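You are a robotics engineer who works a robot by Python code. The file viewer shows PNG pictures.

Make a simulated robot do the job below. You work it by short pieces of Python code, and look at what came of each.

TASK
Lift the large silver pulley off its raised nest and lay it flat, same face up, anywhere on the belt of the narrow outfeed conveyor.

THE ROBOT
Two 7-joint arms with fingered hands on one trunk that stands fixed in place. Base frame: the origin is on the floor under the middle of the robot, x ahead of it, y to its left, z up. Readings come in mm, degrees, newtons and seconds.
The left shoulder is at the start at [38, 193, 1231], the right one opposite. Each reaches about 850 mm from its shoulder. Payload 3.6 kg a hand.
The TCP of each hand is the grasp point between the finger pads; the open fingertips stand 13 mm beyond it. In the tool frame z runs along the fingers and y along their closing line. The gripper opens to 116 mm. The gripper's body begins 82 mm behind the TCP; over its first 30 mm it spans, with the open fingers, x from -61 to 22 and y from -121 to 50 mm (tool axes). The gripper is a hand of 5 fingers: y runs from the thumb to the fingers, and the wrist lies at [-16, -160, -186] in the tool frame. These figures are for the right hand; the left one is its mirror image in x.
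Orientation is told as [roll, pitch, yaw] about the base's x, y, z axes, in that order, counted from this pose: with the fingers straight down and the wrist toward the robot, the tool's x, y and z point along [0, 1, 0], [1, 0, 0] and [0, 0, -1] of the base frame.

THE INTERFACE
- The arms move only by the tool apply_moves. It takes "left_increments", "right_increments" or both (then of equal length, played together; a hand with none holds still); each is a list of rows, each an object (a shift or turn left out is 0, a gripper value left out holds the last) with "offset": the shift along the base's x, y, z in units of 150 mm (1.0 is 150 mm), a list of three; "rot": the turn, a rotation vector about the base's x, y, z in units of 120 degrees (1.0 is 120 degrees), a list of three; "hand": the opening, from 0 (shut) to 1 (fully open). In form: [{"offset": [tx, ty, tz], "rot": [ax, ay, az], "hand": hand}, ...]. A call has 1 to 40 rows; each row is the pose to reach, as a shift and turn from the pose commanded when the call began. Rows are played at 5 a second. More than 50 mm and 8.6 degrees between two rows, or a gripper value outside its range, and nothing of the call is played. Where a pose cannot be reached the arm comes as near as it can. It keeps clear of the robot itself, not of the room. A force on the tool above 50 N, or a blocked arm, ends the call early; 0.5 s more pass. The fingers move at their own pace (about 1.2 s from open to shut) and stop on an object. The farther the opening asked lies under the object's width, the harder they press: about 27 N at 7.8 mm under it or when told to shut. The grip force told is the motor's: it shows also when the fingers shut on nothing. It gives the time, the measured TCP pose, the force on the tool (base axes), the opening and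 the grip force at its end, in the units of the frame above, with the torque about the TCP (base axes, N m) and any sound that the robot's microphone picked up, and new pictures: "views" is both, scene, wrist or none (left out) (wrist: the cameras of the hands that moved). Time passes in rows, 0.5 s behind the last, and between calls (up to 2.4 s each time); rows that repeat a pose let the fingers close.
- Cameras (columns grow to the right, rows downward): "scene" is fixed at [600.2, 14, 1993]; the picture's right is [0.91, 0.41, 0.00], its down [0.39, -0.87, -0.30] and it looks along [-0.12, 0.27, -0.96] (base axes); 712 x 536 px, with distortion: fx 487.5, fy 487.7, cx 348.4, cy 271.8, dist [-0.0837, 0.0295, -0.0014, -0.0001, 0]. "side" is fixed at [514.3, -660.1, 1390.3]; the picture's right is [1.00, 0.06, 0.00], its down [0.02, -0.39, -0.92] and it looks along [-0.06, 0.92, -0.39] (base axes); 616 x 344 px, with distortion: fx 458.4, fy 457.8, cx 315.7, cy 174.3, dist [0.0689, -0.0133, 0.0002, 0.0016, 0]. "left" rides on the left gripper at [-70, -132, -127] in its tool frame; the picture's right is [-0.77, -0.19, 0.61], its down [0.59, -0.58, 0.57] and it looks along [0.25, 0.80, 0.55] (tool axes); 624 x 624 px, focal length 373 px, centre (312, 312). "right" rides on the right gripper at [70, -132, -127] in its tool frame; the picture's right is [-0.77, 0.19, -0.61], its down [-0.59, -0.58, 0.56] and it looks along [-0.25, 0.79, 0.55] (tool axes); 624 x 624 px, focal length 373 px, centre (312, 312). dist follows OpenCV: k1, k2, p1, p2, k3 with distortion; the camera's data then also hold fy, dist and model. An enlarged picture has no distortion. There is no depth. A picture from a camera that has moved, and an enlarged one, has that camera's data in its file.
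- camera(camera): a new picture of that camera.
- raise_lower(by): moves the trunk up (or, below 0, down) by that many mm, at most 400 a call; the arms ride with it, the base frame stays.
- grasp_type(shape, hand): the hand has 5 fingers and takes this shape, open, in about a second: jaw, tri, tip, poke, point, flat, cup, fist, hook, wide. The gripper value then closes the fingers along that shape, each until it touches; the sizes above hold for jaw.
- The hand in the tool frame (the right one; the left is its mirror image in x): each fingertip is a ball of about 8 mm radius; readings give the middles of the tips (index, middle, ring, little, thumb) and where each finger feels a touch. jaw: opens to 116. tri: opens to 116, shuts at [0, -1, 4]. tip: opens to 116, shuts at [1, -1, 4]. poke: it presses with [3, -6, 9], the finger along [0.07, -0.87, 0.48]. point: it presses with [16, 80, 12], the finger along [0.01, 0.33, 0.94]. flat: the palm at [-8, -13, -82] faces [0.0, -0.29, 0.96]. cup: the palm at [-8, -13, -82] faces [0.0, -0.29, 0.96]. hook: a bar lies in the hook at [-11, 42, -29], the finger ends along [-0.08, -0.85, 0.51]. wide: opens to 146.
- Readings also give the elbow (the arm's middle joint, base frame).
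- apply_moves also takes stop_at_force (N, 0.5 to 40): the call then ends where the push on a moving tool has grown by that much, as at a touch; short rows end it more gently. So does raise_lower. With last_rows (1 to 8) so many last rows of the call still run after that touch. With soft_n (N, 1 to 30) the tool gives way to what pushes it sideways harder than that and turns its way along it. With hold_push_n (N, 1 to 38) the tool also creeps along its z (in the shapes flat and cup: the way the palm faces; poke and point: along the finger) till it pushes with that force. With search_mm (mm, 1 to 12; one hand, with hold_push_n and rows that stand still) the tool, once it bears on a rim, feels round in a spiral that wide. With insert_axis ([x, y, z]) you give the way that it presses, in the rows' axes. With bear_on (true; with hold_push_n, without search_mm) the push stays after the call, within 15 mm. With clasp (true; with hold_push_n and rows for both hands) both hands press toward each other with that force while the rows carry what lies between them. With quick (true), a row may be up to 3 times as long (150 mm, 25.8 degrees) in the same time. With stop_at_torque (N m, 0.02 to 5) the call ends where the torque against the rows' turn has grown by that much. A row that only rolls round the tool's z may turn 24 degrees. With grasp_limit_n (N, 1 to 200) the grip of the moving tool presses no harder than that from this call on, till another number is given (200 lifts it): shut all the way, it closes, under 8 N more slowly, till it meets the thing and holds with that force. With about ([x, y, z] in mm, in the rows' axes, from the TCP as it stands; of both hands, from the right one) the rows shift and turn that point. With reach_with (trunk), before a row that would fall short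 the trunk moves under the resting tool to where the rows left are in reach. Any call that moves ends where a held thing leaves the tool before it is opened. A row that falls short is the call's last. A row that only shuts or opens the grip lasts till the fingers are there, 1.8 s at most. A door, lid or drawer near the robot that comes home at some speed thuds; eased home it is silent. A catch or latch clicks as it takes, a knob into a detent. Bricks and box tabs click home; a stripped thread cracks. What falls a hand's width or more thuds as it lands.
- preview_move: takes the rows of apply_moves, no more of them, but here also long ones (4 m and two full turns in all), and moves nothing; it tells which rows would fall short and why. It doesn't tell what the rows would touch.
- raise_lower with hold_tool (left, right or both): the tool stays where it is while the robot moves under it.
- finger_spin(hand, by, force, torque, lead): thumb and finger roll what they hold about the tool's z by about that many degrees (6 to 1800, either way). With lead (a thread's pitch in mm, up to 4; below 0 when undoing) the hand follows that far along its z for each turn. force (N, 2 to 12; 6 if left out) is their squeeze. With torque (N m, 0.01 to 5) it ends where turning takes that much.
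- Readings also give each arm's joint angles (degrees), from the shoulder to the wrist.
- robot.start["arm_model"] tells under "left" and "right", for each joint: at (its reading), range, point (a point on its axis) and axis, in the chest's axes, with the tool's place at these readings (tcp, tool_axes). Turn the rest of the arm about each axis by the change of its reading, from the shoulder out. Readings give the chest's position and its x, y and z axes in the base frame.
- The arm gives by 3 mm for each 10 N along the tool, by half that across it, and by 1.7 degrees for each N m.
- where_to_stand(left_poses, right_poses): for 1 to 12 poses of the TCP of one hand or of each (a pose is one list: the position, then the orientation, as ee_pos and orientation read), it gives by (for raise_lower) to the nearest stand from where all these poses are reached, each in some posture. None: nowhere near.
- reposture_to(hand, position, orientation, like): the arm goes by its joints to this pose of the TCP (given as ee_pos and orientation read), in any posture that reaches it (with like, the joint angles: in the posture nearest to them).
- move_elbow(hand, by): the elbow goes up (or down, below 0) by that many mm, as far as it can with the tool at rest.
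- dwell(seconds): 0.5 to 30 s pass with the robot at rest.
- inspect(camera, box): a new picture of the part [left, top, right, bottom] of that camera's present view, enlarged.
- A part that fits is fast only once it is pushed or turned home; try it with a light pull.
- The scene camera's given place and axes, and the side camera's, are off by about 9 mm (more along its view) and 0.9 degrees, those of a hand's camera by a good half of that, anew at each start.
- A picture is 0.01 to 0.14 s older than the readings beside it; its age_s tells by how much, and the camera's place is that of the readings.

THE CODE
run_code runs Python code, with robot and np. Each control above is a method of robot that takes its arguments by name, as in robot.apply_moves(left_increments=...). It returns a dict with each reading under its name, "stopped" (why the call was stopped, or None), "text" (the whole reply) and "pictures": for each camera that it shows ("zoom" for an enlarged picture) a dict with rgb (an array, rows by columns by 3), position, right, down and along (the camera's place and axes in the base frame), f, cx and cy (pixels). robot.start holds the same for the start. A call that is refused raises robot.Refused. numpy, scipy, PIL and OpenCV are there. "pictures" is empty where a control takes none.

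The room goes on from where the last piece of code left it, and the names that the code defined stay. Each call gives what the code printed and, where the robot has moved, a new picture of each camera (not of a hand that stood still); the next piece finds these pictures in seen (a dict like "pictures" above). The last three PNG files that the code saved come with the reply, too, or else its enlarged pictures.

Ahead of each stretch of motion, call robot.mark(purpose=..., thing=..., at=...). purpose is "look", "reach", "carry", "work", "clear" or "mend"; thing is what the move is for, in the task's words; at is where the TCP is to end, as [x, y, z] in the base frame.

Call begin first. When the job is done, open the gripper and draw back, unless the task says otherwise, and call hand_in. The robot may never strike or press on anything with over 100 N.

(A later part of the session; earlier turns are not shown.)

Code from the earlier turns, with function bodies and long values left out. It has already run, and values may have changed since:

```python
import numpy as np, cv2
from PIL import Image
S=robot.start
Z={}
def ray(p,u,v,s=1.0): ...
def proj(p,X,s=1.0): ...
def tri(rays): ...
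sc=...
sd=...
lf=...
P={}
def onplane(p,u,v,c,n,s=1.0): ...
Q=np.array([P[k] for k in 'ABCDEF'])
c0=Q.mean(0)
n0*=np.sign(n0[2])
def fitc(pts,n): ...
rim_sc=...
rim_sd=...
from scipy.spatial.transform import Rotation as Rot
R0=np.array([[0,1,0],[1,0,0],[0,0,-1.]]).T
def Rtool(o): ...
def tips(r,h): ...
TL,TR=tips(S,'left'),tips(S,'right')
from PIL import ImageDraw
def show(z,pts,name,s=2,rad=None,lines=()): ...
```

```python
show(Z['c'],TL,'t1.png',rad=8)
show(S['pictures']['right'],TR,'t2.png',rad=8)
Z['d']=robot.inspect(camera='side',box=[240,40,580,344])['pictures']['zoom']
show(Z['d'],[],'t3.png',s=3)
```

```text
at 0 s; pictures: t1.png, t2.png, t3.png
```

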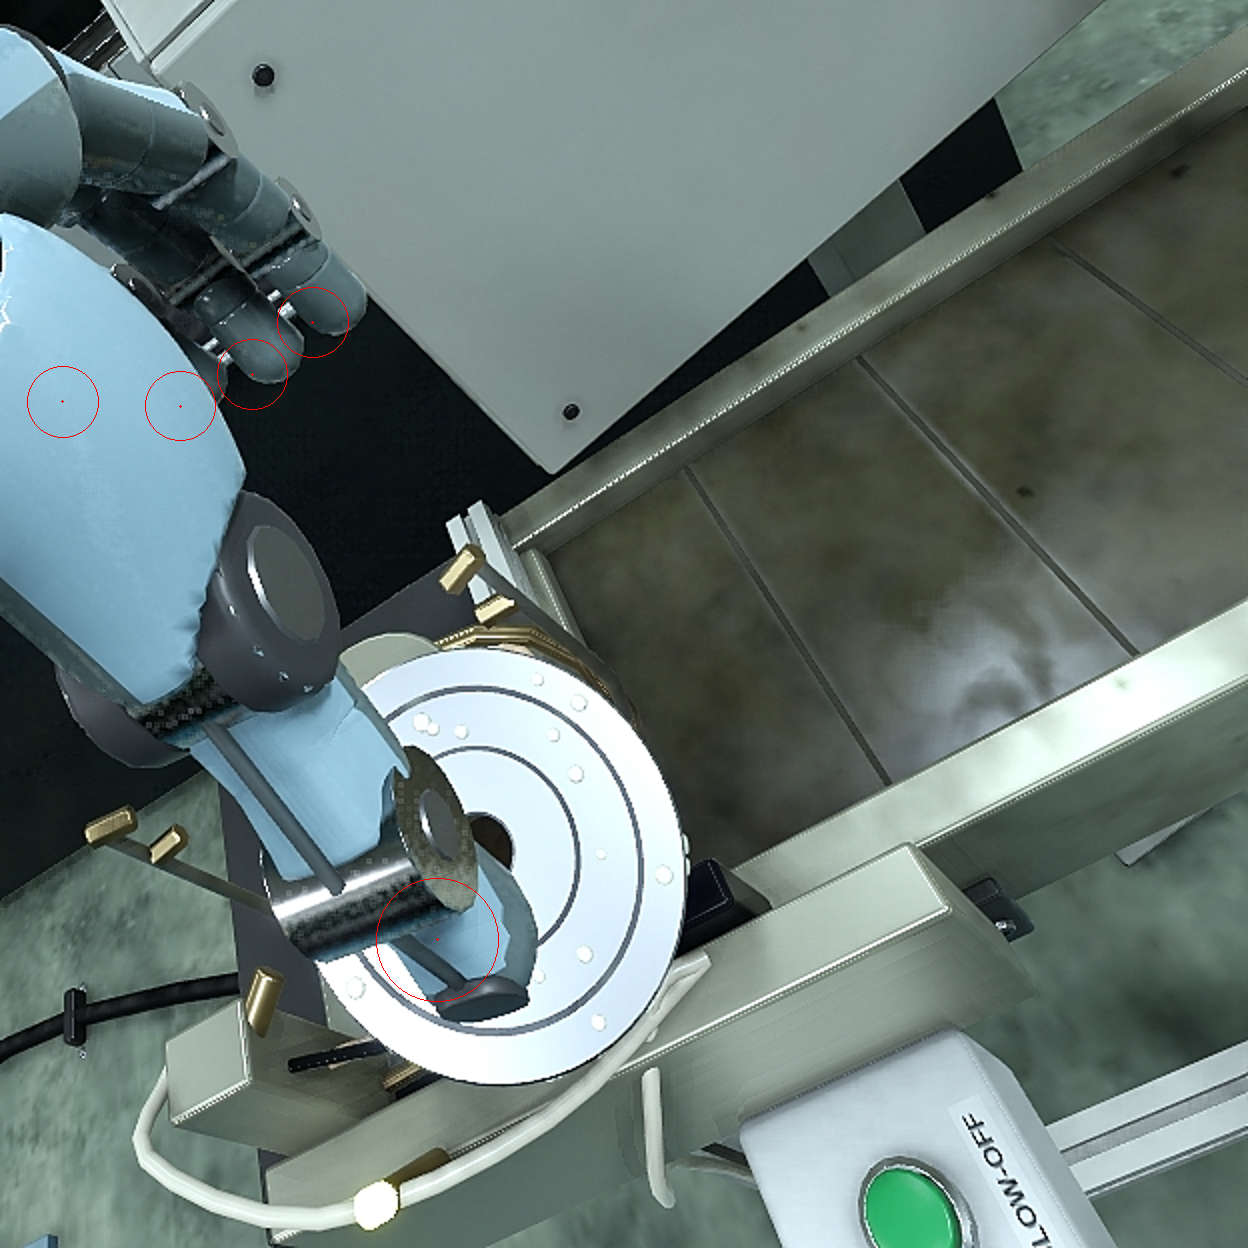

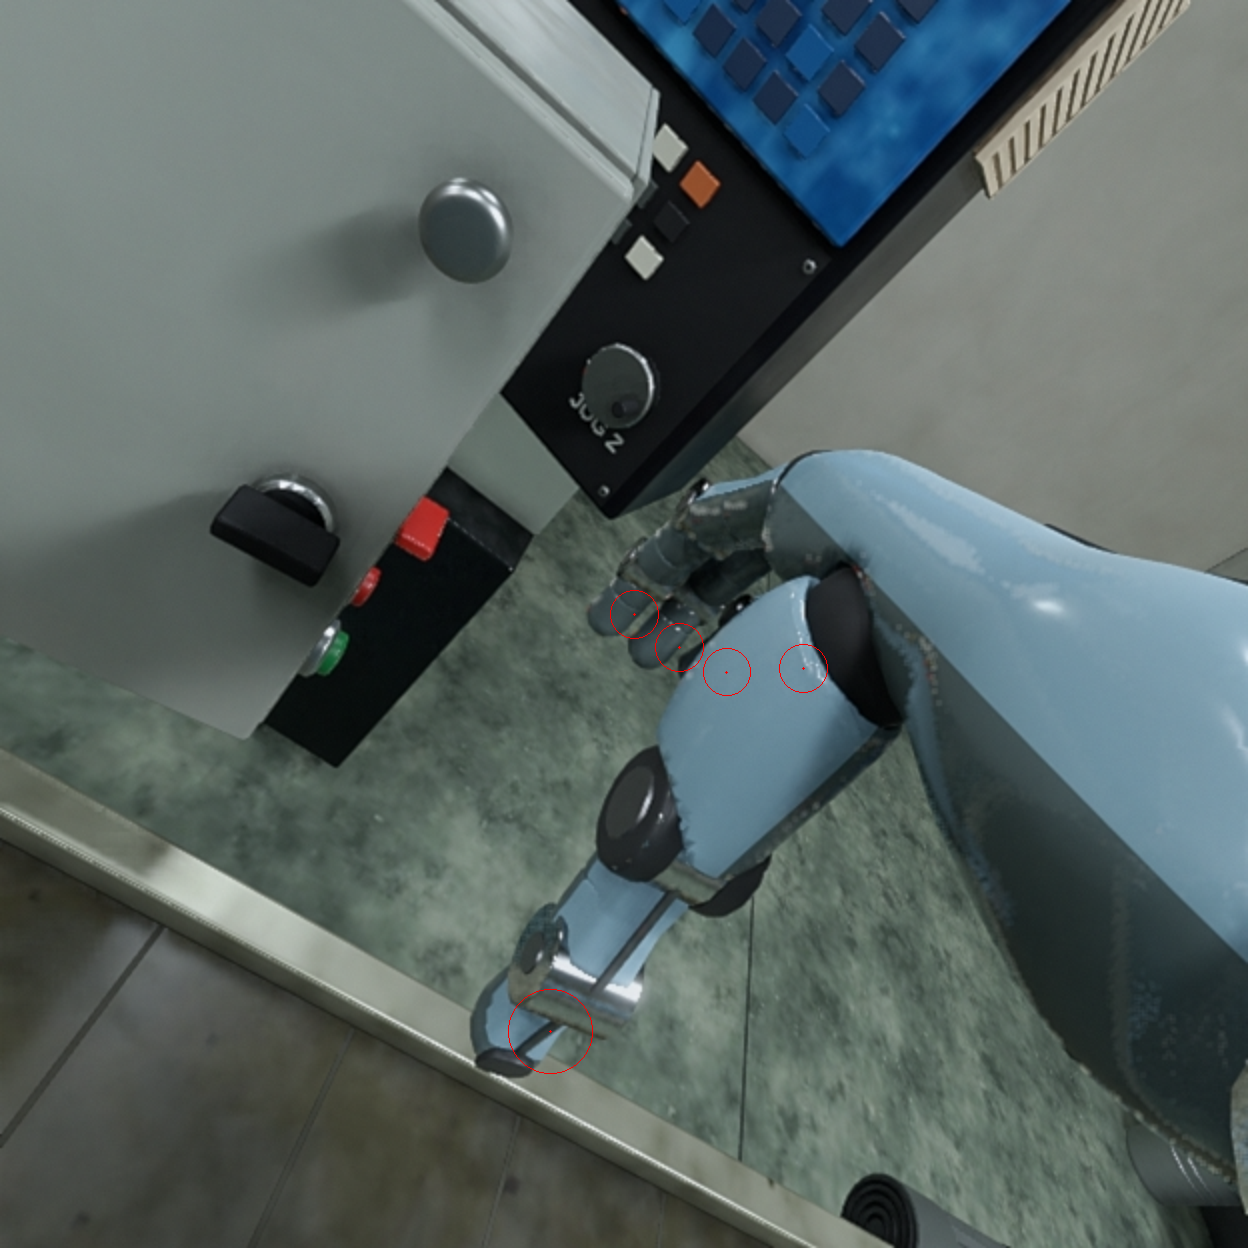

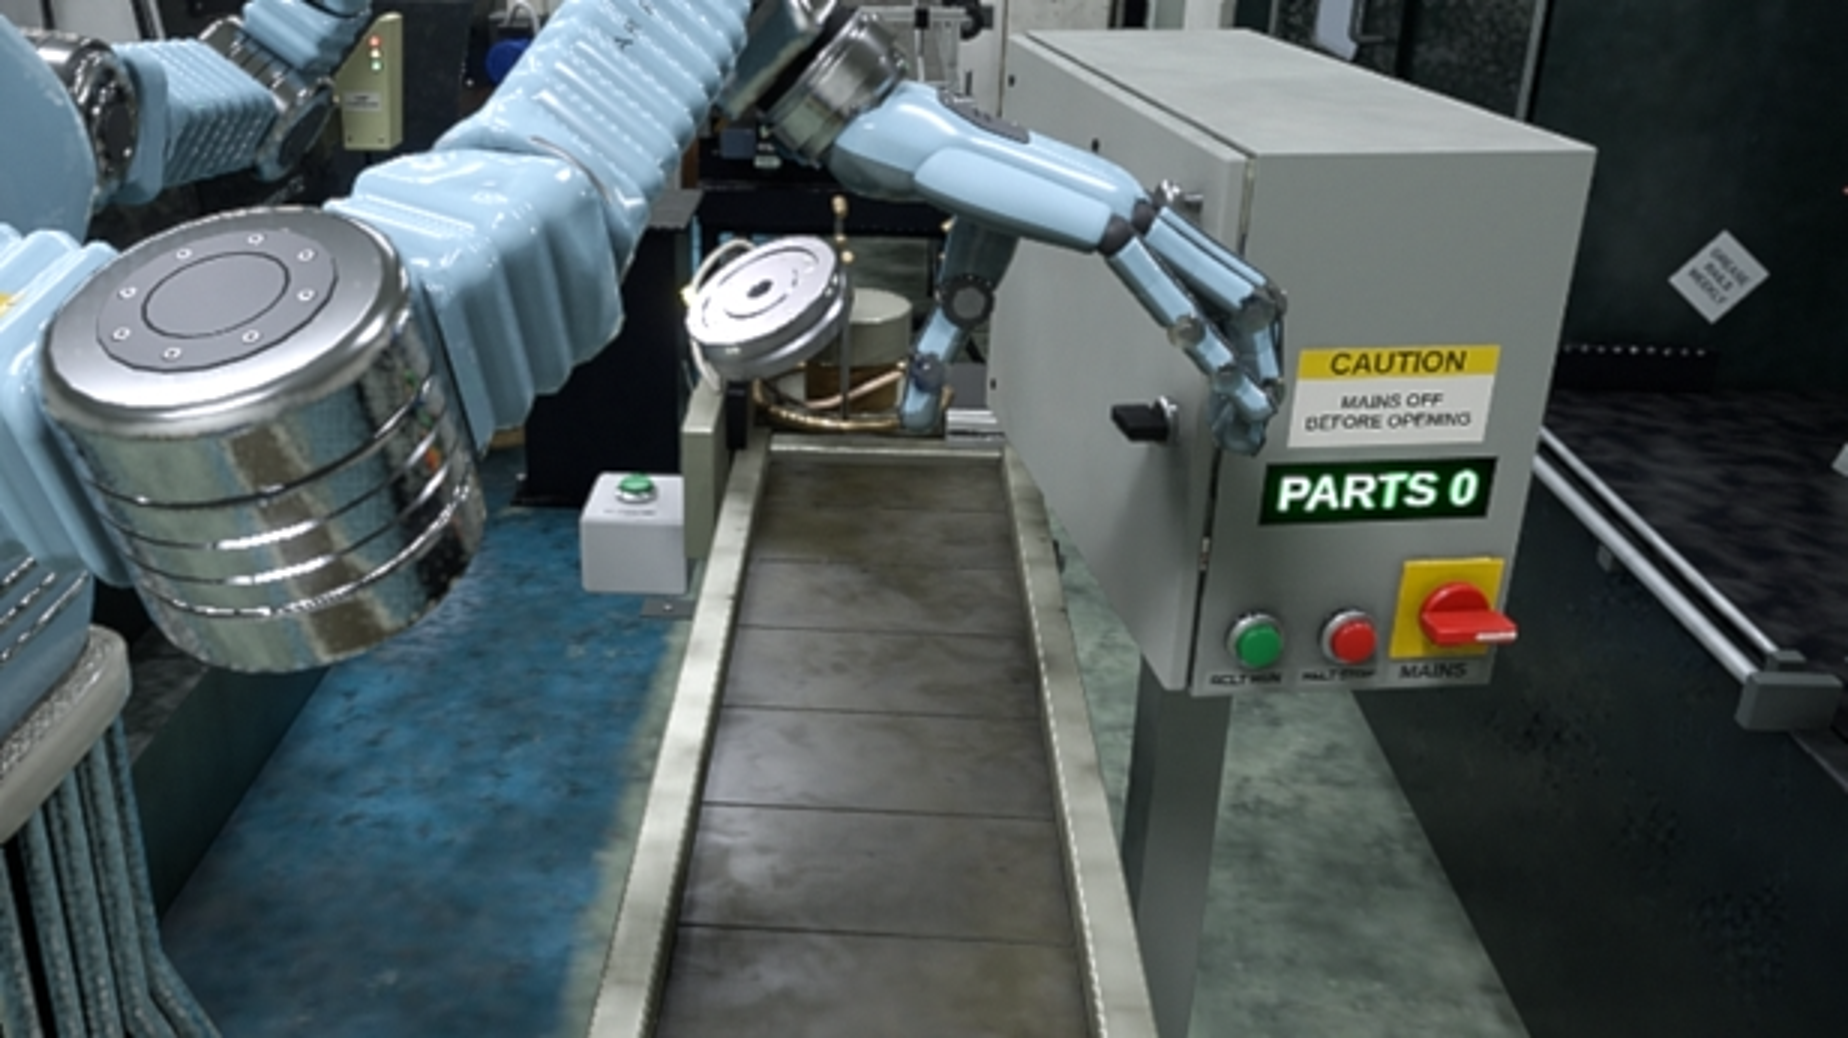

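```python
from scipy.optimize import least_squares
Z['R']=S['pictures']['right']; Z['S']=S['pictures']['scene']
camof={'sc':'scene','b':'scene','t1':'scene','t3':'scene','S':'scene','sd':'side','a':'side','t2':'side','d':'side','lf':'left','c':'left','R':'right'}
scale={k:2 for k in camof}; scale['d']=3; scale['S']=1
obs=[]
for k,v in sc.items(): obs.append((k,'sc',v,2.5))
for k,v in sd.items(): obs.append((k,'sd',v,2.5))
for k,v in lf.items(): obs.append((k,'lf',v,2.5))
def add(n,sig=3,**kw):
    for z,v in kw.items(): obs.append((n,z,v,sig))
add('btn',4,b=(351,722),a=(402,494),c=(912,1212))
add('nozN',b=(777,650),a=(652,223),c=(462,570))
add('nozF',b=(935,245),a=(643,165),c=(110,828))
add('nozF2',b=(921,300),a=(643,205),c=(168,845))
add('scrL',2,c=(571,411),a=(825,375),b=(990,987))
add('scrU',2,c=(263,75),a=(846,15),b=(1124,683))
add('wall1',b=(381,836),a=(457,432),c=(945,908))
add('wall2',b=(432,853),a=(493,432),c=(910,845))
add('post1',b=(735,203),c=(173,1122))
add('post2',b=(802,226),c=(168,1045))
add('post3',b=(762,305),c=(240,998))
add('post4',b=(697,280),c=(248,1080))
add('ynoz',c=(376,1207),sd=(331,305))
add('pnoz',c=(268,978),b=(762,335))
add('cabFR',d=(1595,150)); add('cabFR',1,S=(521,434))
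add('cabBR',d=(1250,30)); add('cabBR',1,S=(562,179))
add('cabFL',d=(1253,155),R=(657,92)); add('cabFL',1,S=(414,408))
add('cabBL',d=(1030,32),b=(1222,557))
add('doorLo',d=(1187,690),R=(248,739))
add('gbtn',5,d=(1260,645),R=(338,652))
add('rbtn',5,d=(1354,641),R=(370,585))
anch={'Lth':TL[4],'Lix':TL[0],'Lmi':TL[1],'Rth':TR[4],'Rri':TR[2],'Rli':TR[3],'Rix':TR[0],'Rmi':TR[1]}
add('Lth',6,t1=(188,475),c=(478,945)); add('Lix',6,t1=(940,838),c=(332,298)); add('Lmi',6,c=(268,348))
add('Rth',6,t2=(200,470),R=(513,1030)); add('Rri',6,t2=(922,520)); add('Rli',6,t2=(950,448),t3=(935,935)); add('Rix',5,R=(612,613)); add('Rmi',5,R=(655,645))
cams=['scene','side','left','right']
def corr(p,d):
    q=dict(p); R=Rot.from_rotvec(np.radians(d[3:])).as_matrix()
    q['position']=p['position']+d[:3]
    for k in('right','down','along'): q[k]=R@p[k]
    return q
def BA(asig=2.0):
    names=sorted({o[0] for o in obs})
    X0=[]
    for n in names:
        X0.append(anch[n] if n in anch else tri([ray(Z[z],*v,scale[z]) for m,z,v,s in obs if m==n])[0])
    def res(x):
        D=x[:24].reshape(4,6); X=x[24:].reshape(-1,3); r=[]
        C={z:corr(Z[z],D[cams.index(camof[z])]) for z in camof}
        for n,z,v,s in obs: r+=list((proj(C[z],X[names.index(n)],scale[z])[0]-v)/s)
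        for n in anch: r+=list((X[names.index(n)]-anch[n])/asig)
        for i,c in enumerate(cams):
            k=1 if i<2 else 0.55
            r+=list(D[i,:3]/(5.5*k))+list(D[i,3:]/(0.55*k))
        return np.array(r)
    s=least_squares(res,np.r_[np.zeros(24),np.ravel(X0)],loss='soft_l1',f_scale=2)
    return dict(zip(cams,s.x[:24].reshape(4,6))),dict(zip(names,s.x[24:].reshape(-1,3))),s
for asig in (1000,2.0):
    D,W,s=BA(asig)
    print(asig,s.cost,{k:v.round(2) for k,v in D.items()},W['hole'].round(1))
for n in W: print(n,W[n].round(1),(W[n]-anch[n]).round(1) if n in anch else '')
r=s.fun[:2*len(obs)].reshape(-1,2)
print([(o[0],o[1],q.round(1)) for o,q in zip(obs,r) if np.abs(q).max()>1.5])
```

```text
1000 26.190921274326435 {'scene': array([-2.86, -1.51,  1.26,  0.13,  0.47,  0.44]), 'side': array([-4.54, 15.03,  4.43,  0.57,  0.08,  0.17]), 'left': array([-1.12,  3.63,  2.23, -0.17,  0.19,  0.32]), 'right': array([  3.79, -11.45,  -4.71,   0.05,  -0.28,  -0.27])} [ 408.6  560.8 1045.9]
2.0 36.48303114137322 {'scene': array([ 1.76, -1.55,  3.49,  0.13,  0.29,  0.47]), 'side': array([-0.02,  6.54, -0.23,  0.65, -0.15,  0.13]), 'left': array([ 2.54,  6.62, -1.54, -0.17,  0.14,  0.37]), 'right': array([  7.99, -10.51,  -5.92,   0.04,  -0.28,  -0.24])} [ 414.2  565.6 1038.9]
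A [ 363.4  556.6 1011.3] 
B [ 391.6  518.1 1012.7] 
C [ 443.1  514.3 1037. ] 
D [ 453.7  522.2 1044.8] 
E [ 459.3  587.7 1069.1] 
F [ 433.6  614.  1065.2] 
G [ 375.3  575.4 1020.1] 
H [ 379.6  567.3 1019.5] 
I [ 380.9  551.9 1014.9] 
J [ 403.3  532.8 1019.6] 
K [ 425.9  527.3 1029.5] 
L [ 438.5  527.8 1035.4] 
Lix [ 430.4  467.4 1239.1] [-0.8 -0.6  1. ]
Lmi [ 430.8  486.5 1238.6] [ 0.7 -0.1  1. ]
Lth [ 296.5  477.4 1238.4] [-1.3  1.  -0.9]
M [ 448.7  553.8 1049.4] 
N [ 452.6  562.  1054. ] 
O [ 455.7  564.4 1056.4] 
P [ 452.7  578.4 1060. ] 
Q [ 450.3  584.2 1060.2] 
R [ 432.5  602.2 1057.3] 
Rix [ 6.6290e+02 -9.0000e-01  1.1456e+03] [-1.5 -1.5 -1.5]
Rli [ 664.1  -52.3 1173.2] [-0.3  0.6  2. ]
Rmi [ 663.   -19.2 1145.8] [-1.4 -0.5 -1.8]
Rri [ 663.9  -36.  1153.3] [0.  0.5 1.4]
Rth [ 532.8   -7.6 1149.5] [1.  0.2 1.2]
btn [317.2 524.4 885.6] 
cabBL [ 609.5  504.9 1249.8] 
cabBR [ 768.7  531.9 1249.6] 
cabFL [ 678.6   73.8 1253.6] 
cabFR [ 840.1  102.2 1248.1] 
doorLo [672.9  67.8 972.1] 
gbtn [ 707.6   59.5 1006.5] 
hole [ 414.2  565.6 1038.9] 
nozF [ 473.9  694.3 1077.8] 
nozF2 [ 474.4  691.1 1049.3] 
nozN [ 485.5  522.1 1077.7] 
pnoz [ 422.3  672.1 1021.2] 
post1 [ 391.3  718.  1026.3] 
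post2 [ 417.9  720.7 1023.7] 
post3 [ 418.1  681.3 1026.4] 
post4 [ 391.5  681.8 1026. ] 
rbtn [ 755.6   67.7 1005.8] 
scrL [597.4 474.5 996.1] 
scrU [ 598.3  474.1 1220.4] 
wall1 [366.4 453.9 958.8] 
wall2 [386.8 453.6 959.5] 
ynoz [ 346.9  651.3 1007.8] 
[('cabFL', 'd', array([-0. , -3.5])), ('doorLo', 'd', array([-1.8,  1. ]))]
at 0 s; pictures: none, as the robot has not moved
```

```python
C={z:corr(Z[z],D[camof[z]]) for z in camof}
def T(**kw):
    X,e=tri([ray(C[z],*v,scale[z]) for z,v in kw.items()]); return X.round(1),np.round(e,1)
def PZ(z,u,v,h): return onplane(C[z],u,v,np.array([0,0,h]),np.array([0,0,1.]),scale[z]).round(1)
Q=np.array([W[k] for k in 'ABCDEF']); c0=Q.mean(0); n0=np.linalg.svd(Q-c0)[2][2]; n0*=np.sign(n0[2])
print(n0,np.degrees(np.arccos(n0[2])))
rim_lf=[(640,128),(800,160),(960,270),(1070,460),(1104,660),(1060,880),(930,1035),(700,1108),(500,1065),(350,945),(440,180)]
for z,rim in (('sc',rim_sc),('sd',rim_sd),('lf',rim_lf)):
    print(fitc(np.array([onplane(C[z],*q,c0,n0,2) for q in rim]),n0))
print('seam1 far',T(c=(688,467),d=(1008,512)))
print('seam1 near',T(c=(890,783),b=(518,957)))
print('seam2 far',T(c=(860,358),d=(1018,570)))
print('seam2 near',T(c=(1138,653),d=(745,562)))
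print('seam3 far',T(c=(1057,246),d=(1028,638)))
print('belt corner near',T(b=(610,775),a=(560,468)))
print('belt corner far',T(c=(548,555),a=(835,470)))
print('rail top inner far',T(c=(513,547),a=(838,447)))
print('black block',T(sc=(445,885),sd=(524,630),lf=(1160,603)),T(sc=(378,855),sd=(456,628),lf=(1205,700)))
print('hose end',T(sc=(370,772),sd=(428,632),lf=(1150,825)))
print('hose top',T(b=(725,167),sd=(490,130),c=(145,1150)))
print('noz low near',T(c=(494,608),sd=(862,305)))
print('noz right',T(b=(1131,468),t2=(262,52)))
for h in (990,1000,1010):
    pts=np.array([PZ('sc',*q,h) for q in [(1060,281),(1200,312),(1300,400),(1335,510),(1300,630),(1210,705),(1085,733),(980,716)]])
    print(h,fitc(pts,np.array([0.0001,0,1]))[:2])
    pts=np.array([PZ('sd',*q,h) for q in [(900,283),(1000,296),(1060,320),(1075,345),(1040,374),(960,390),(880,393)]])
    print(h,fitc(pts,np.array([0.0001,0,1]))[:2])
```

```text
[-0.42550148 -0.28362389  0.85936371] 30.754785308742985
(array([ 415.03794666,  564.40012139, 1039.5602317 ]), np.float64(65.54265547750701), array([-0.1, -0.1, -0.2,  0.4,  0.5, -0.6, -0.4, -0.2,  0.1,  0.7, -0.6,
        0.4,  0.1]))
(array([ 416.14240295,  562.26584893, 1039.40269319]), np.float64(64.86133304481378), array([ 1.3,  0.1, -2. ,  0.4,  0.4, -0.6,  0.5,  1.4, -0.5, -1.8, -0.4,
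        1.1]))
(array([ 414.19732045,  564.88660171, 1039.30456549]), np.float64(65.73911506643121), array([-0. ,  0.3,  0.4, -0.6, -0.6,  0.6,  0.4, -0.3,  0.1, -0.1, -0.1]))
seam1 far (array([611.7, 451.9, 900.6]), array([1.1, 1.1]))
seam1 near (array([426. , 450.8, 909.6]), array([1.3, 1.3]))
seam2 far (array([611.8, 352.6, 899.8]), array([1.8, 1.8]))
seam2 near (array([424.6, 351.9, 902.7]), array([4., 4.]))
seam3 far (array([609.1, 253.2, 898. ]), array([4.5, 4.5]))
belt corner near (array([424.5, 540.7, 899.9]), array([0.2, 0.2]))
belt corner far (array([611.6, 539.1, 903.6]), array([1.7, 1.7]))
rail top inner far (array([615. , 550.4, 917.5]), array([0.2, 0.2]))
black block (array([407.6, 512.6, 970.2]), array([0.8, 1.1, 0.4])) (array([392.5, 513. , 970. ]), array([0.3, 0.3, 0.4]))
hose end (array([383.3, 531.4, 962.6]), array([0.7, 0.7, 0.4]))
hose top (array([ 382.8,  723.3, 1036.1]), array([1.1, 1.5, 0.6]))
noz low near (array([ 486.5,  526.6, 1047.4]), array([0.5, 0.5]))
noz right (array([ 568.1,  641.1, 1073.6]), array([1.7, 1.7]))
990 (array([485.71663358, 624.47102658, 990.00205709]), np.float64(48.23465917159221))
990 (array([487.68210442, 693.86405894, 990.00278893]), np.float64(51.0275274760601))
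1000 (array([ 486.85039638,  618.4030664 , 1000.00203871]), np.float64(47.77393133438749))
1000 (array([ 488.35940472,  660.17655521, 1000.00271977]), np.float64(49.73272226672486))
1010 (array([ 488.0103067 ,  612.30300359, 1010.00202022]), np.float64(47.293576194474156))
1010 (array([ 489.05084983,  626.48187368, 1010.00264634]), np.float64(48.44310084876704))
at 0 s; pictures: none, as the robot has not moved
```

```python
pc=np.array([414.8,564.5,1039.4]); pn=n0.copy()
pu=np.array([0,0,1.])-pn*pn[2]; pu/=np.linalg.norm(pu); pl=np.cross(pu,-pn)
def ring(c,n,r,dep=0,N=72):
    a=np.cross(n,[0.001,0,1]);a/=np.linalg.norm(a);b=np.cross(n,a);t=np.linspace(0,2*np.pi,N+1)
    return c-n*dep+r*(np.outer(np.cos(t),a)+np.outer(np.sin(t),b))
L=[(ring(pc,pn,65.6,d),col) for d,col in ((0,'red'),(10,'yellow'),(20,'lime'),(30,'cyan'),(40,'magenta'))]
show(C['sd'],[],'t1.png',lines=L); show(C['sc'],[],'t2.png',lines=L)
def orient(R): return Rot.from_matrix(R@R0.T).as_euler('xyz',degrees=True)
Rg=np.c_[pl,pu,-pn]
print(Rg.round(3),orient(Rg))
def row(p0,Ra,p,Rb,hand=None):
    r={'offset':((p-p0)/150).tolist(),'rot':(Rot.from_matrix(Rb@Ra.T).as_rotvec(degrees=True)/120).tolist()}
    if hand is not None: r['hand']=hand
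    return r
p0=np.array(S['left_ee_pos']);Ra=Rtool(S['left_orientation'])
pg=pc-pn*14
Rp=Rtool([0,0,33])
way=[(pg+pn*80,Rg),(pg,Rg),(pg+pn*30+[0,0,60],Rg),(np.array([480,380,1090.]),Rp),(np.array([510,280,1000.]),Rp),(np.array([510,280,925.]),Rp)]
print(robot.preview_move(left_increments=[row(p0,Ra,*w) for w in way])['text'])
print(robot.where_to_stand(left_poses=[list(w[0])+list(orient(w[1])) for w in way])['text'])
```

```text
[[-0.555  0.715  0.426]
 [ 0.832  0.477  0.284]
 [ 0.     0.511 -0.859]] [ 3.18055468e-15 -3.07547853e+01  3.36859877e+01]
every row is in reach
left fingertips at the last pose, as now bent (base frame): [[570.0, 307.0, 921.0], [559.0, 323.0, 921.0], [550.0, 338.0, 926.0], [541.0, 351.0, 946.0], [453.0, 242.0, 922.0]]
by: 0.0
at 0 s; pictures: scene, side, t1.png, t2.png
```

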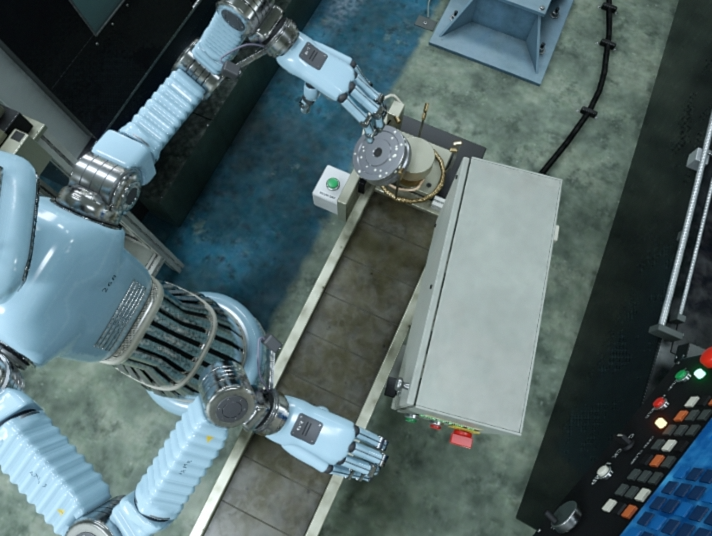

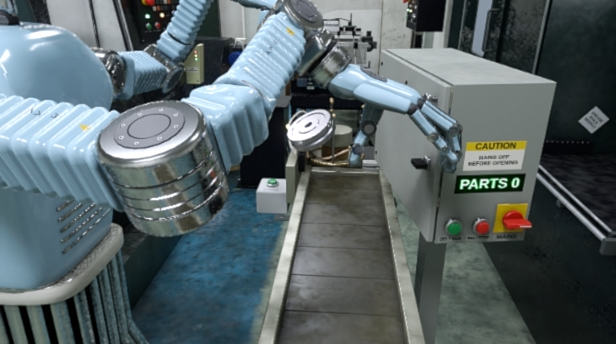

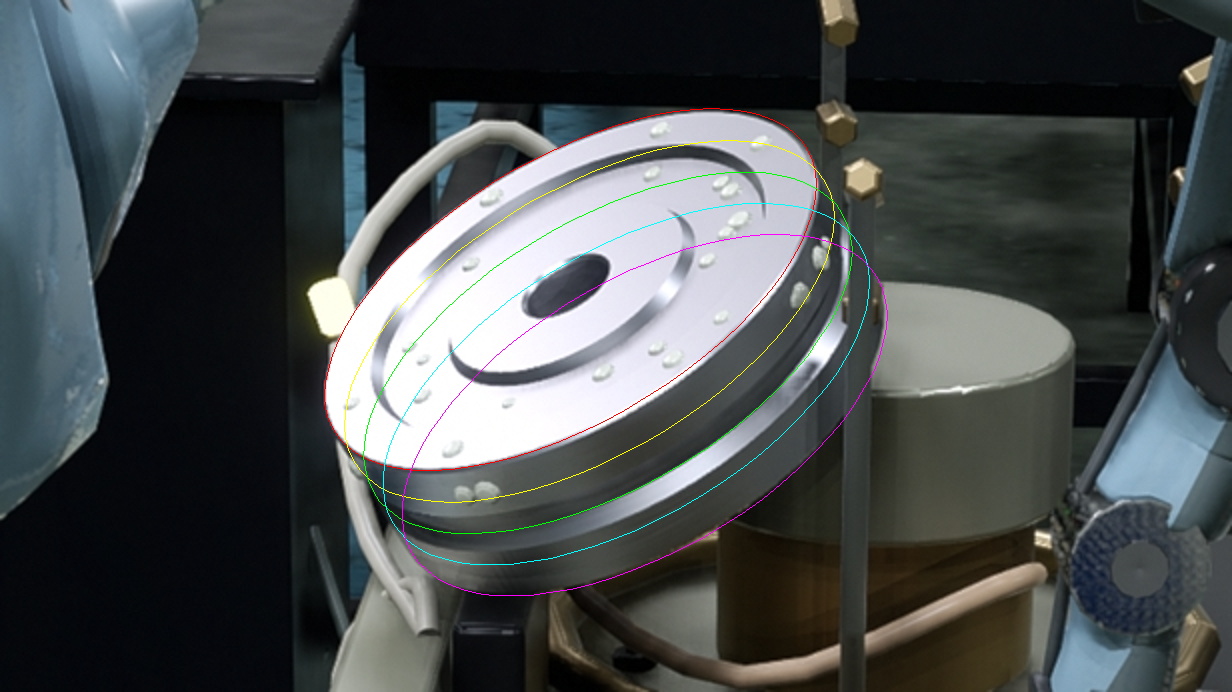

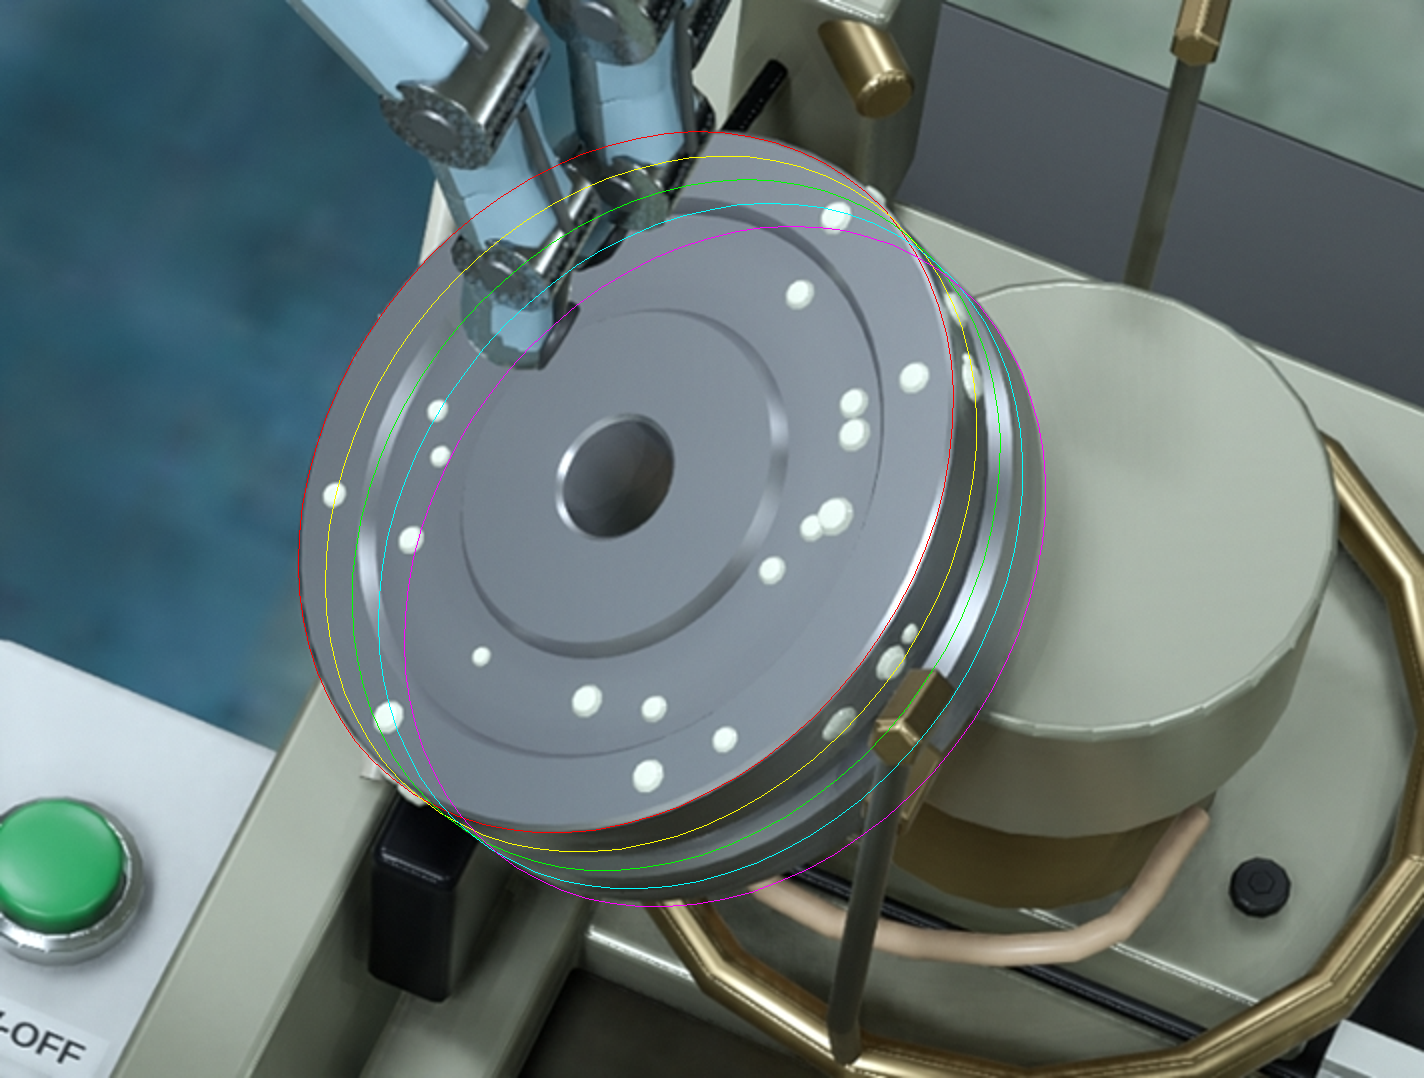

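```python
robot.mark(purpose='reach',thing='large silver pulley',at=pg.round().tolist())
r=robot.grasp_type(shape='wide',hand='left'); print(r['text'])
Z['w1']=robot.inspect(camera='scene',box=[280,60,430,190])['pictures']['zoom']
Z['w2']=robot.camera(camera='left')['pictures']['left']
show(corr(Z['w1'],D['scene']),tips(r,'left'),'t1.png',rad=8)
show(corr(Z['w2'],D['left']),tips(r,'left'),'t2.png',rad=8,lines=[(ring(pc,pn,65.6),'red')])
```

```text
clock: 0.9
left_ee_pos: [364.2, 476.5, 1243.5]
left_orientation: [-0.1, 0.0, 0.1]
left_ft_force: [-0.3, -0.1, 0.3]
left_ft_torque: [0.0, 0.0, 0.01]
left_grip_width: 141.0
left_finger_force: 0.0
left_shape: wide
left_fingertips: [[-9.5, 80.3, -5.1], [9.6, 81.2, -2.9], [27.9, 81.2, -10.2], [42.8, 73.9, -28.1], [0.4, -79.1, -2.1]]
left_joint angles: [-3.5, 78.1, 62.1, 109.2, 86.5, -98.2, 8.2]
left_elbow: [39.9, 501.8, 1188.8]
right_ee_pos: [598.6, -8.3, 1152.3]
right_orientation: [-0.1, 0.0, 0.0]
right_ft_force: [-0.4, 0.3, 0.3]
right_ft_torque: [-0.01, 0.02, -0.01]
right_grip_width: 115.8
right_finger_force: 0.0
right_shape: jaw
right_fingertips: [[9.0, 65.9, 5.1], [-10.4, 65.9, 4.7], [-28.2, 65.4, 0.4], [-44.6, 65.9, -18.8], [0.5, -66.7, 4.0]]
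right_joint angles: [83.0, 39.3, -50.2, 102.5, 44.1, -95.5, 67.8]
right_elbow: [360.4, -286.1, 1238.4]
trunk travel left (down, up): [-425.0, 337.0]
chest position: [19.8, 0.5, 1231.6]
chest axes: [[0.9979, 0.0, -0.0642], [0.0, 1.0, -0.0004], [0.0642, 0.0004, 0.9979]]
at 1 s; pictures: scene, left, side, t1.png, t2.png
```

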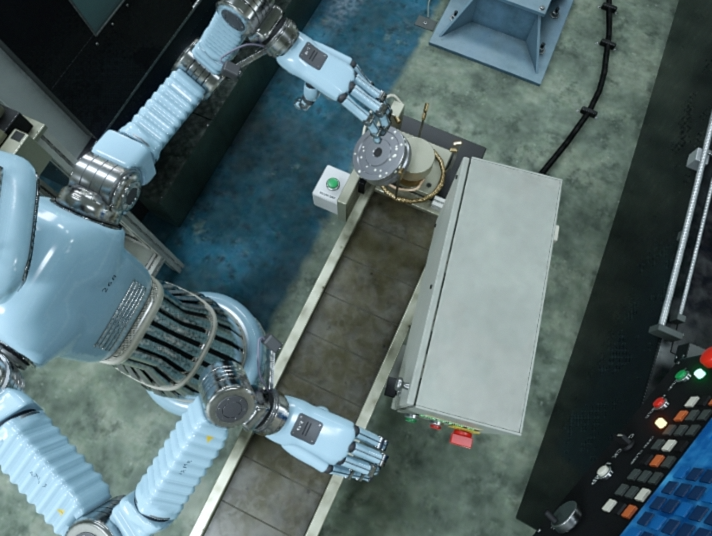

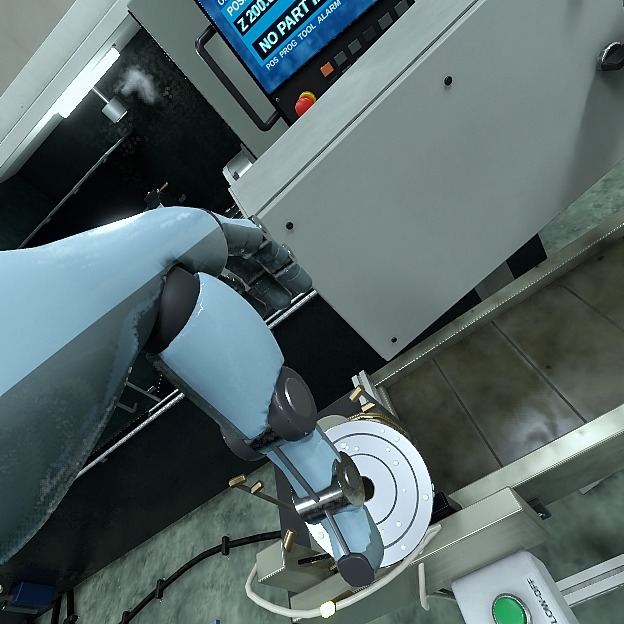

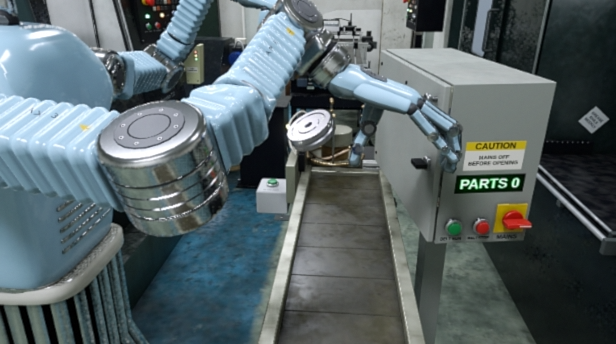

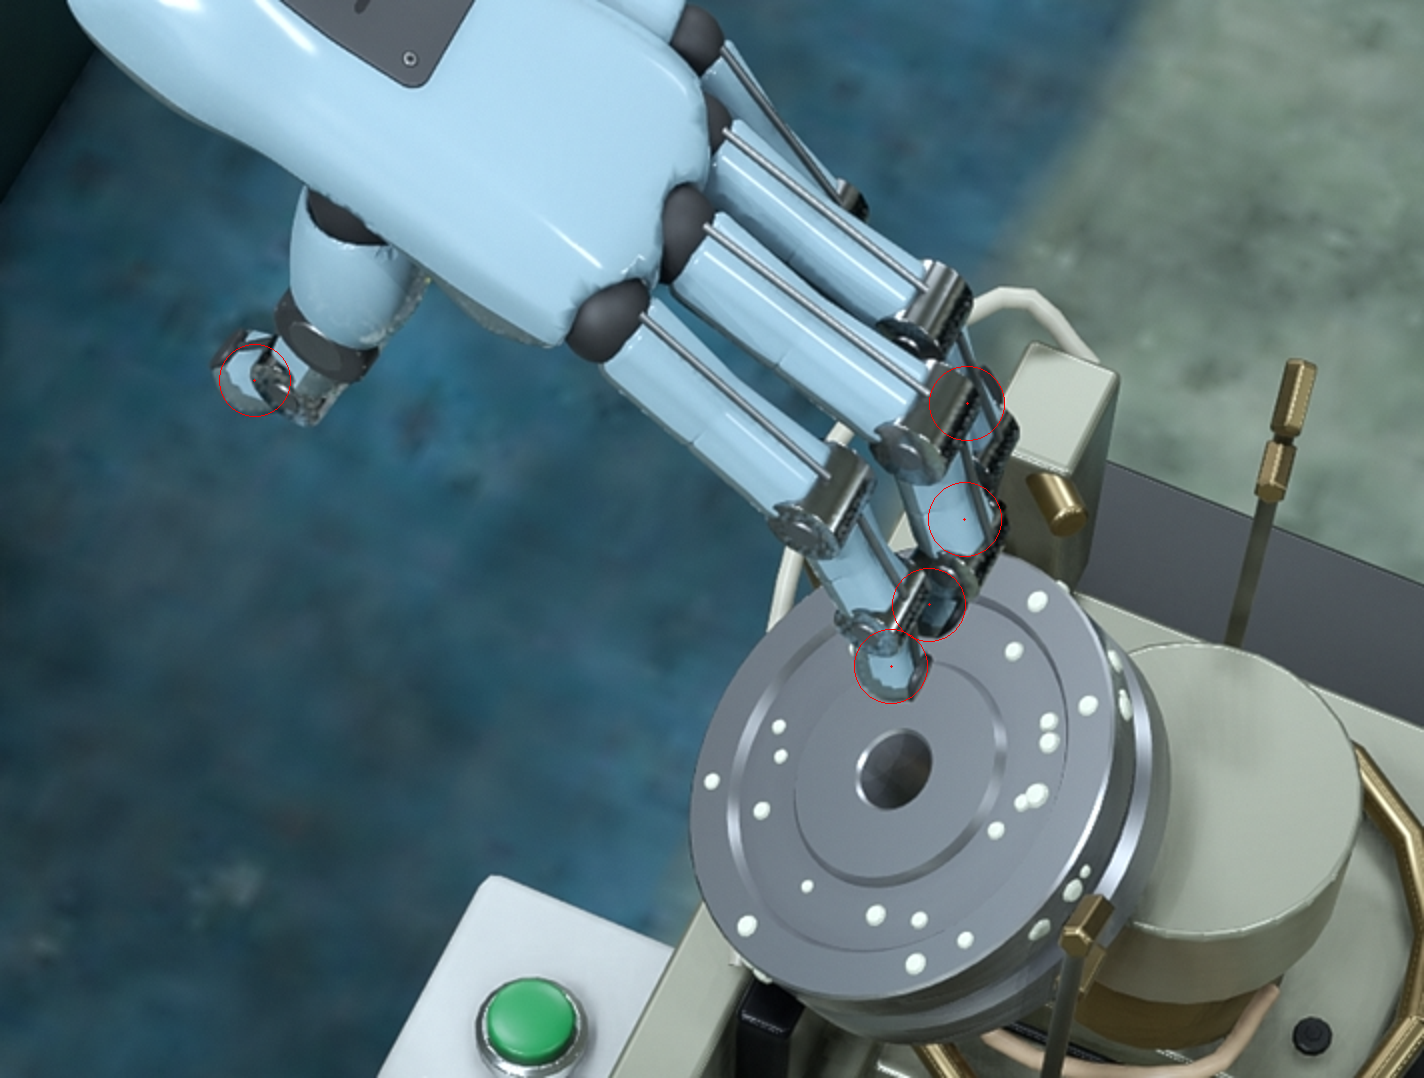

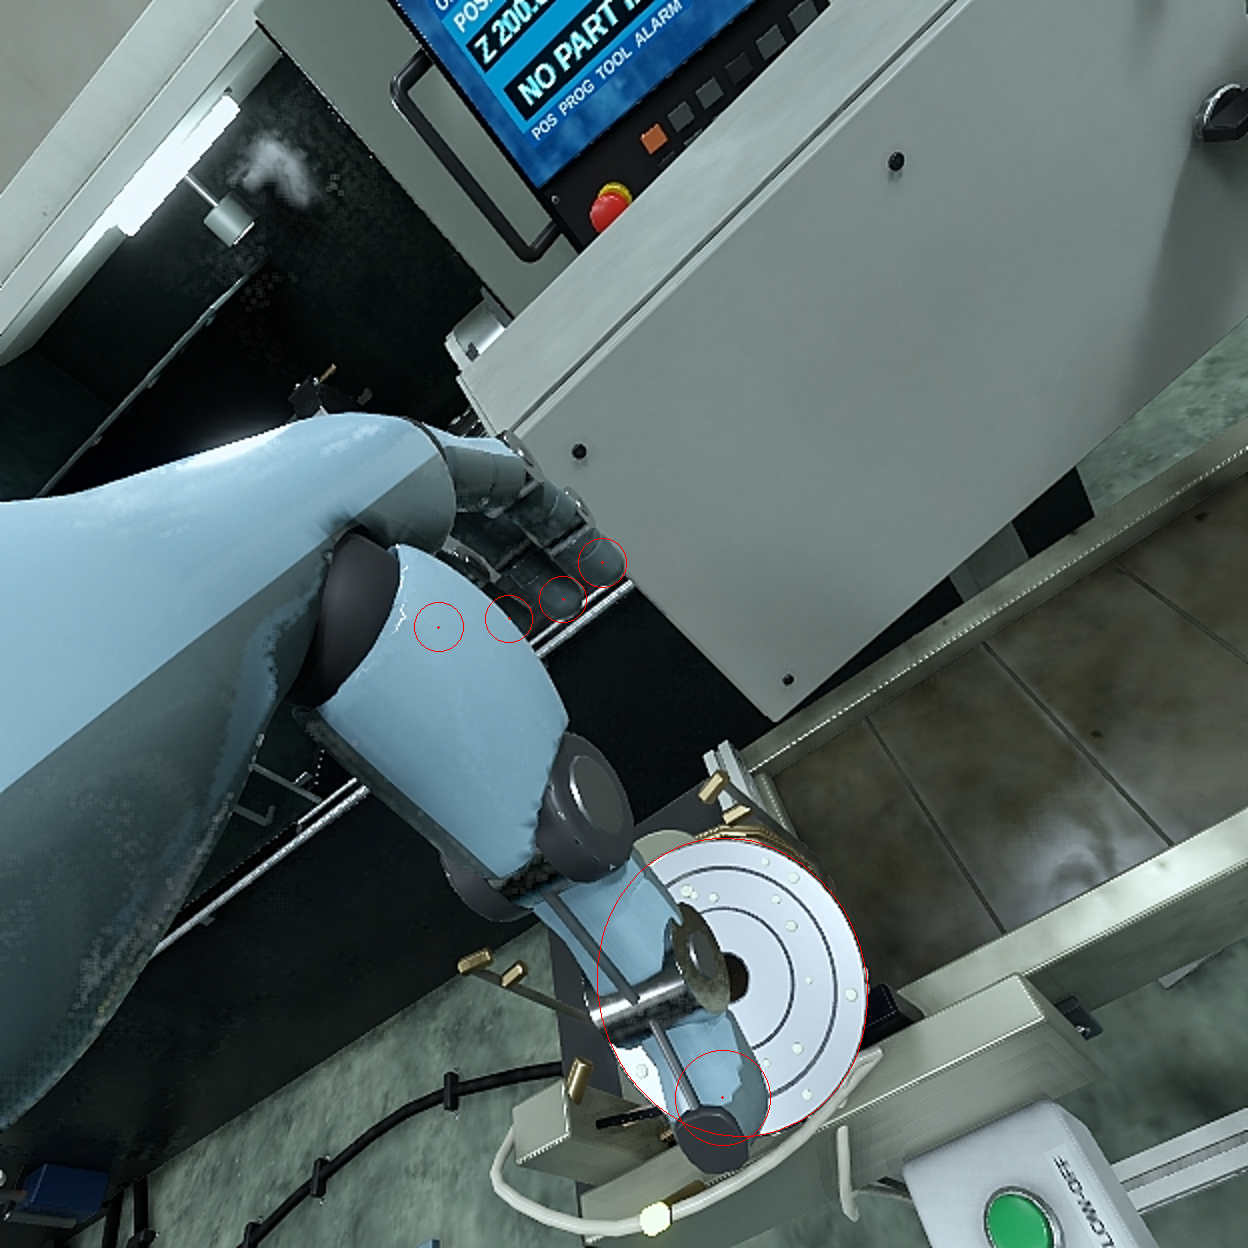

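```python
C['w1']=corr(Z['w1'],D['scene']);C['w2']=corr(Z['w2'],D['left']);scale['w1']=2;scale['w2']=2
def tool(X,p=p0,R=Ra): return ((X-p)@R).round(1)
for n,kw in dict(IPw=dict(w2=(703,955),w1=(278,380)),IPj=dict(lf=(553,527),t1=(152,436)),MCPw=dict(w2=(597,797),w1=(318,353)),MCPj=dict(c=(285,582),t1=(208,375)),
   ixDIPw=dict(w2=(575,505),w1=(864,632)),ixPIPw=dict(w2=(517,447),w1=(803,530)),ixDIPj=dict(c=(298,208),t1=(926,793)),ixPIPj=dict(c=(205,115),t1=(862,657))).items():
    X,e=T(**kw); print(n,tool(X),e)
# right hand (jaw) in profile from the side camera
pr=np.array(S['right_ee_pos']);Rr=Rtool(S['right_orientation'])
for n,uv,x in (('IP',(222,378),-9),('MCP',(305,218),-12),('tip',(200,470),0)):
    print(n,tool(onplane(C['t2'],*uv,pr+Rr@[x,0,0],Rr[:,0],2),pr,Rr))
# bore
print(fitc(np.array([onplane(C['sc'],*q,pc,pn,2) for q in [(566,490),(580,445),(628,420),(662,430),(673,465),(655,512),(606,537),(575,522)]]),pn))
```

```text
IPw [-11.3 -66.2 -21.6] [1.6 1.6]
IPj [-10.1 -65.7 -19.1] [0.6 0.6]
MCPw [-16.3 -50.7 -48.3] [0.3 0.3]
MCPj [-15.5 -50.5 -49.1] [0.3 0.3]
ixDIPw [-18.   76.7 -29. ] [0.6 0.6]
ixPIPw [-20.8  62.7 -59.9] [0.3 0.3]
ixDIPj [-17.8  66.3 -19.3] [0.3 0.3]
ixPIPj [-20.5  56.4 -51.6] [0.1 0.1]
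IP [ -9.  -63.5 -19.3]
MCP [-12.  -49.5 -51.9]
tip [  0.  -66.7   2.8]
(array([ 415.07706143,  565.14322686, 1039.74947317]), np.float64(10.966671324423823), array([-0.3,  0.3, -0.2,  0.2, -0.2,  0. ,  0.2,  0. ]))
at 1 s; pictures: none, as the robot has not moved
```

```python
for uv in [(160,240),(230,150),(300,45)]: print(PZ('S',*uv,0))
for h in (300,800,1200):
  print(h,[PZ('S',*uv,h) for uv in [(130,190),(200,110),(270,20),(100,130),(25,140)]])
Z['m']=robot.inspect(camera='scene',box=[0,0,340,290])['pictures']['zoom']; show(Z['m'],[],'t1.png')
Z['m2']=robot.inspect(camera='side',box=[0,0,310,200])['pictures']['zoom']; show(Z['m2'],[],'t2.png')
```

```text
[-489.7  361.4    0. ]
[-425.6  889.5    0. ]
[-403.3 1578.9   -0. ]
300 [array([-547.4,  438.8,  300. ]), array([-480.3,  872.8,  300. ]), array([-439. , 1415.3,  300. ]), array([-817.7,  619.8,  300. ]), array([-1089.2,   449.8,   300. ])]
800 [array([-208.6,  313.2,  800. ]), array([-161.3,  619.2,  800. ]), array([-132.2, 1001.8,  800. ]), array([-399.3,  440.8,  800. ]), array([-590.8,  320.9,  800. ])]
1200 [array([  62.4,  212.6, 1200. ]), array([  93.8,  416.4, 1200. ]), array([ 113.2,  671.1, 1200. ]), array([ -64.6,  297.6, 1200. ]), array([-192. ,  217.8, 1200. ])]
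at 1 s; pictures: t1.png, t2.png
```

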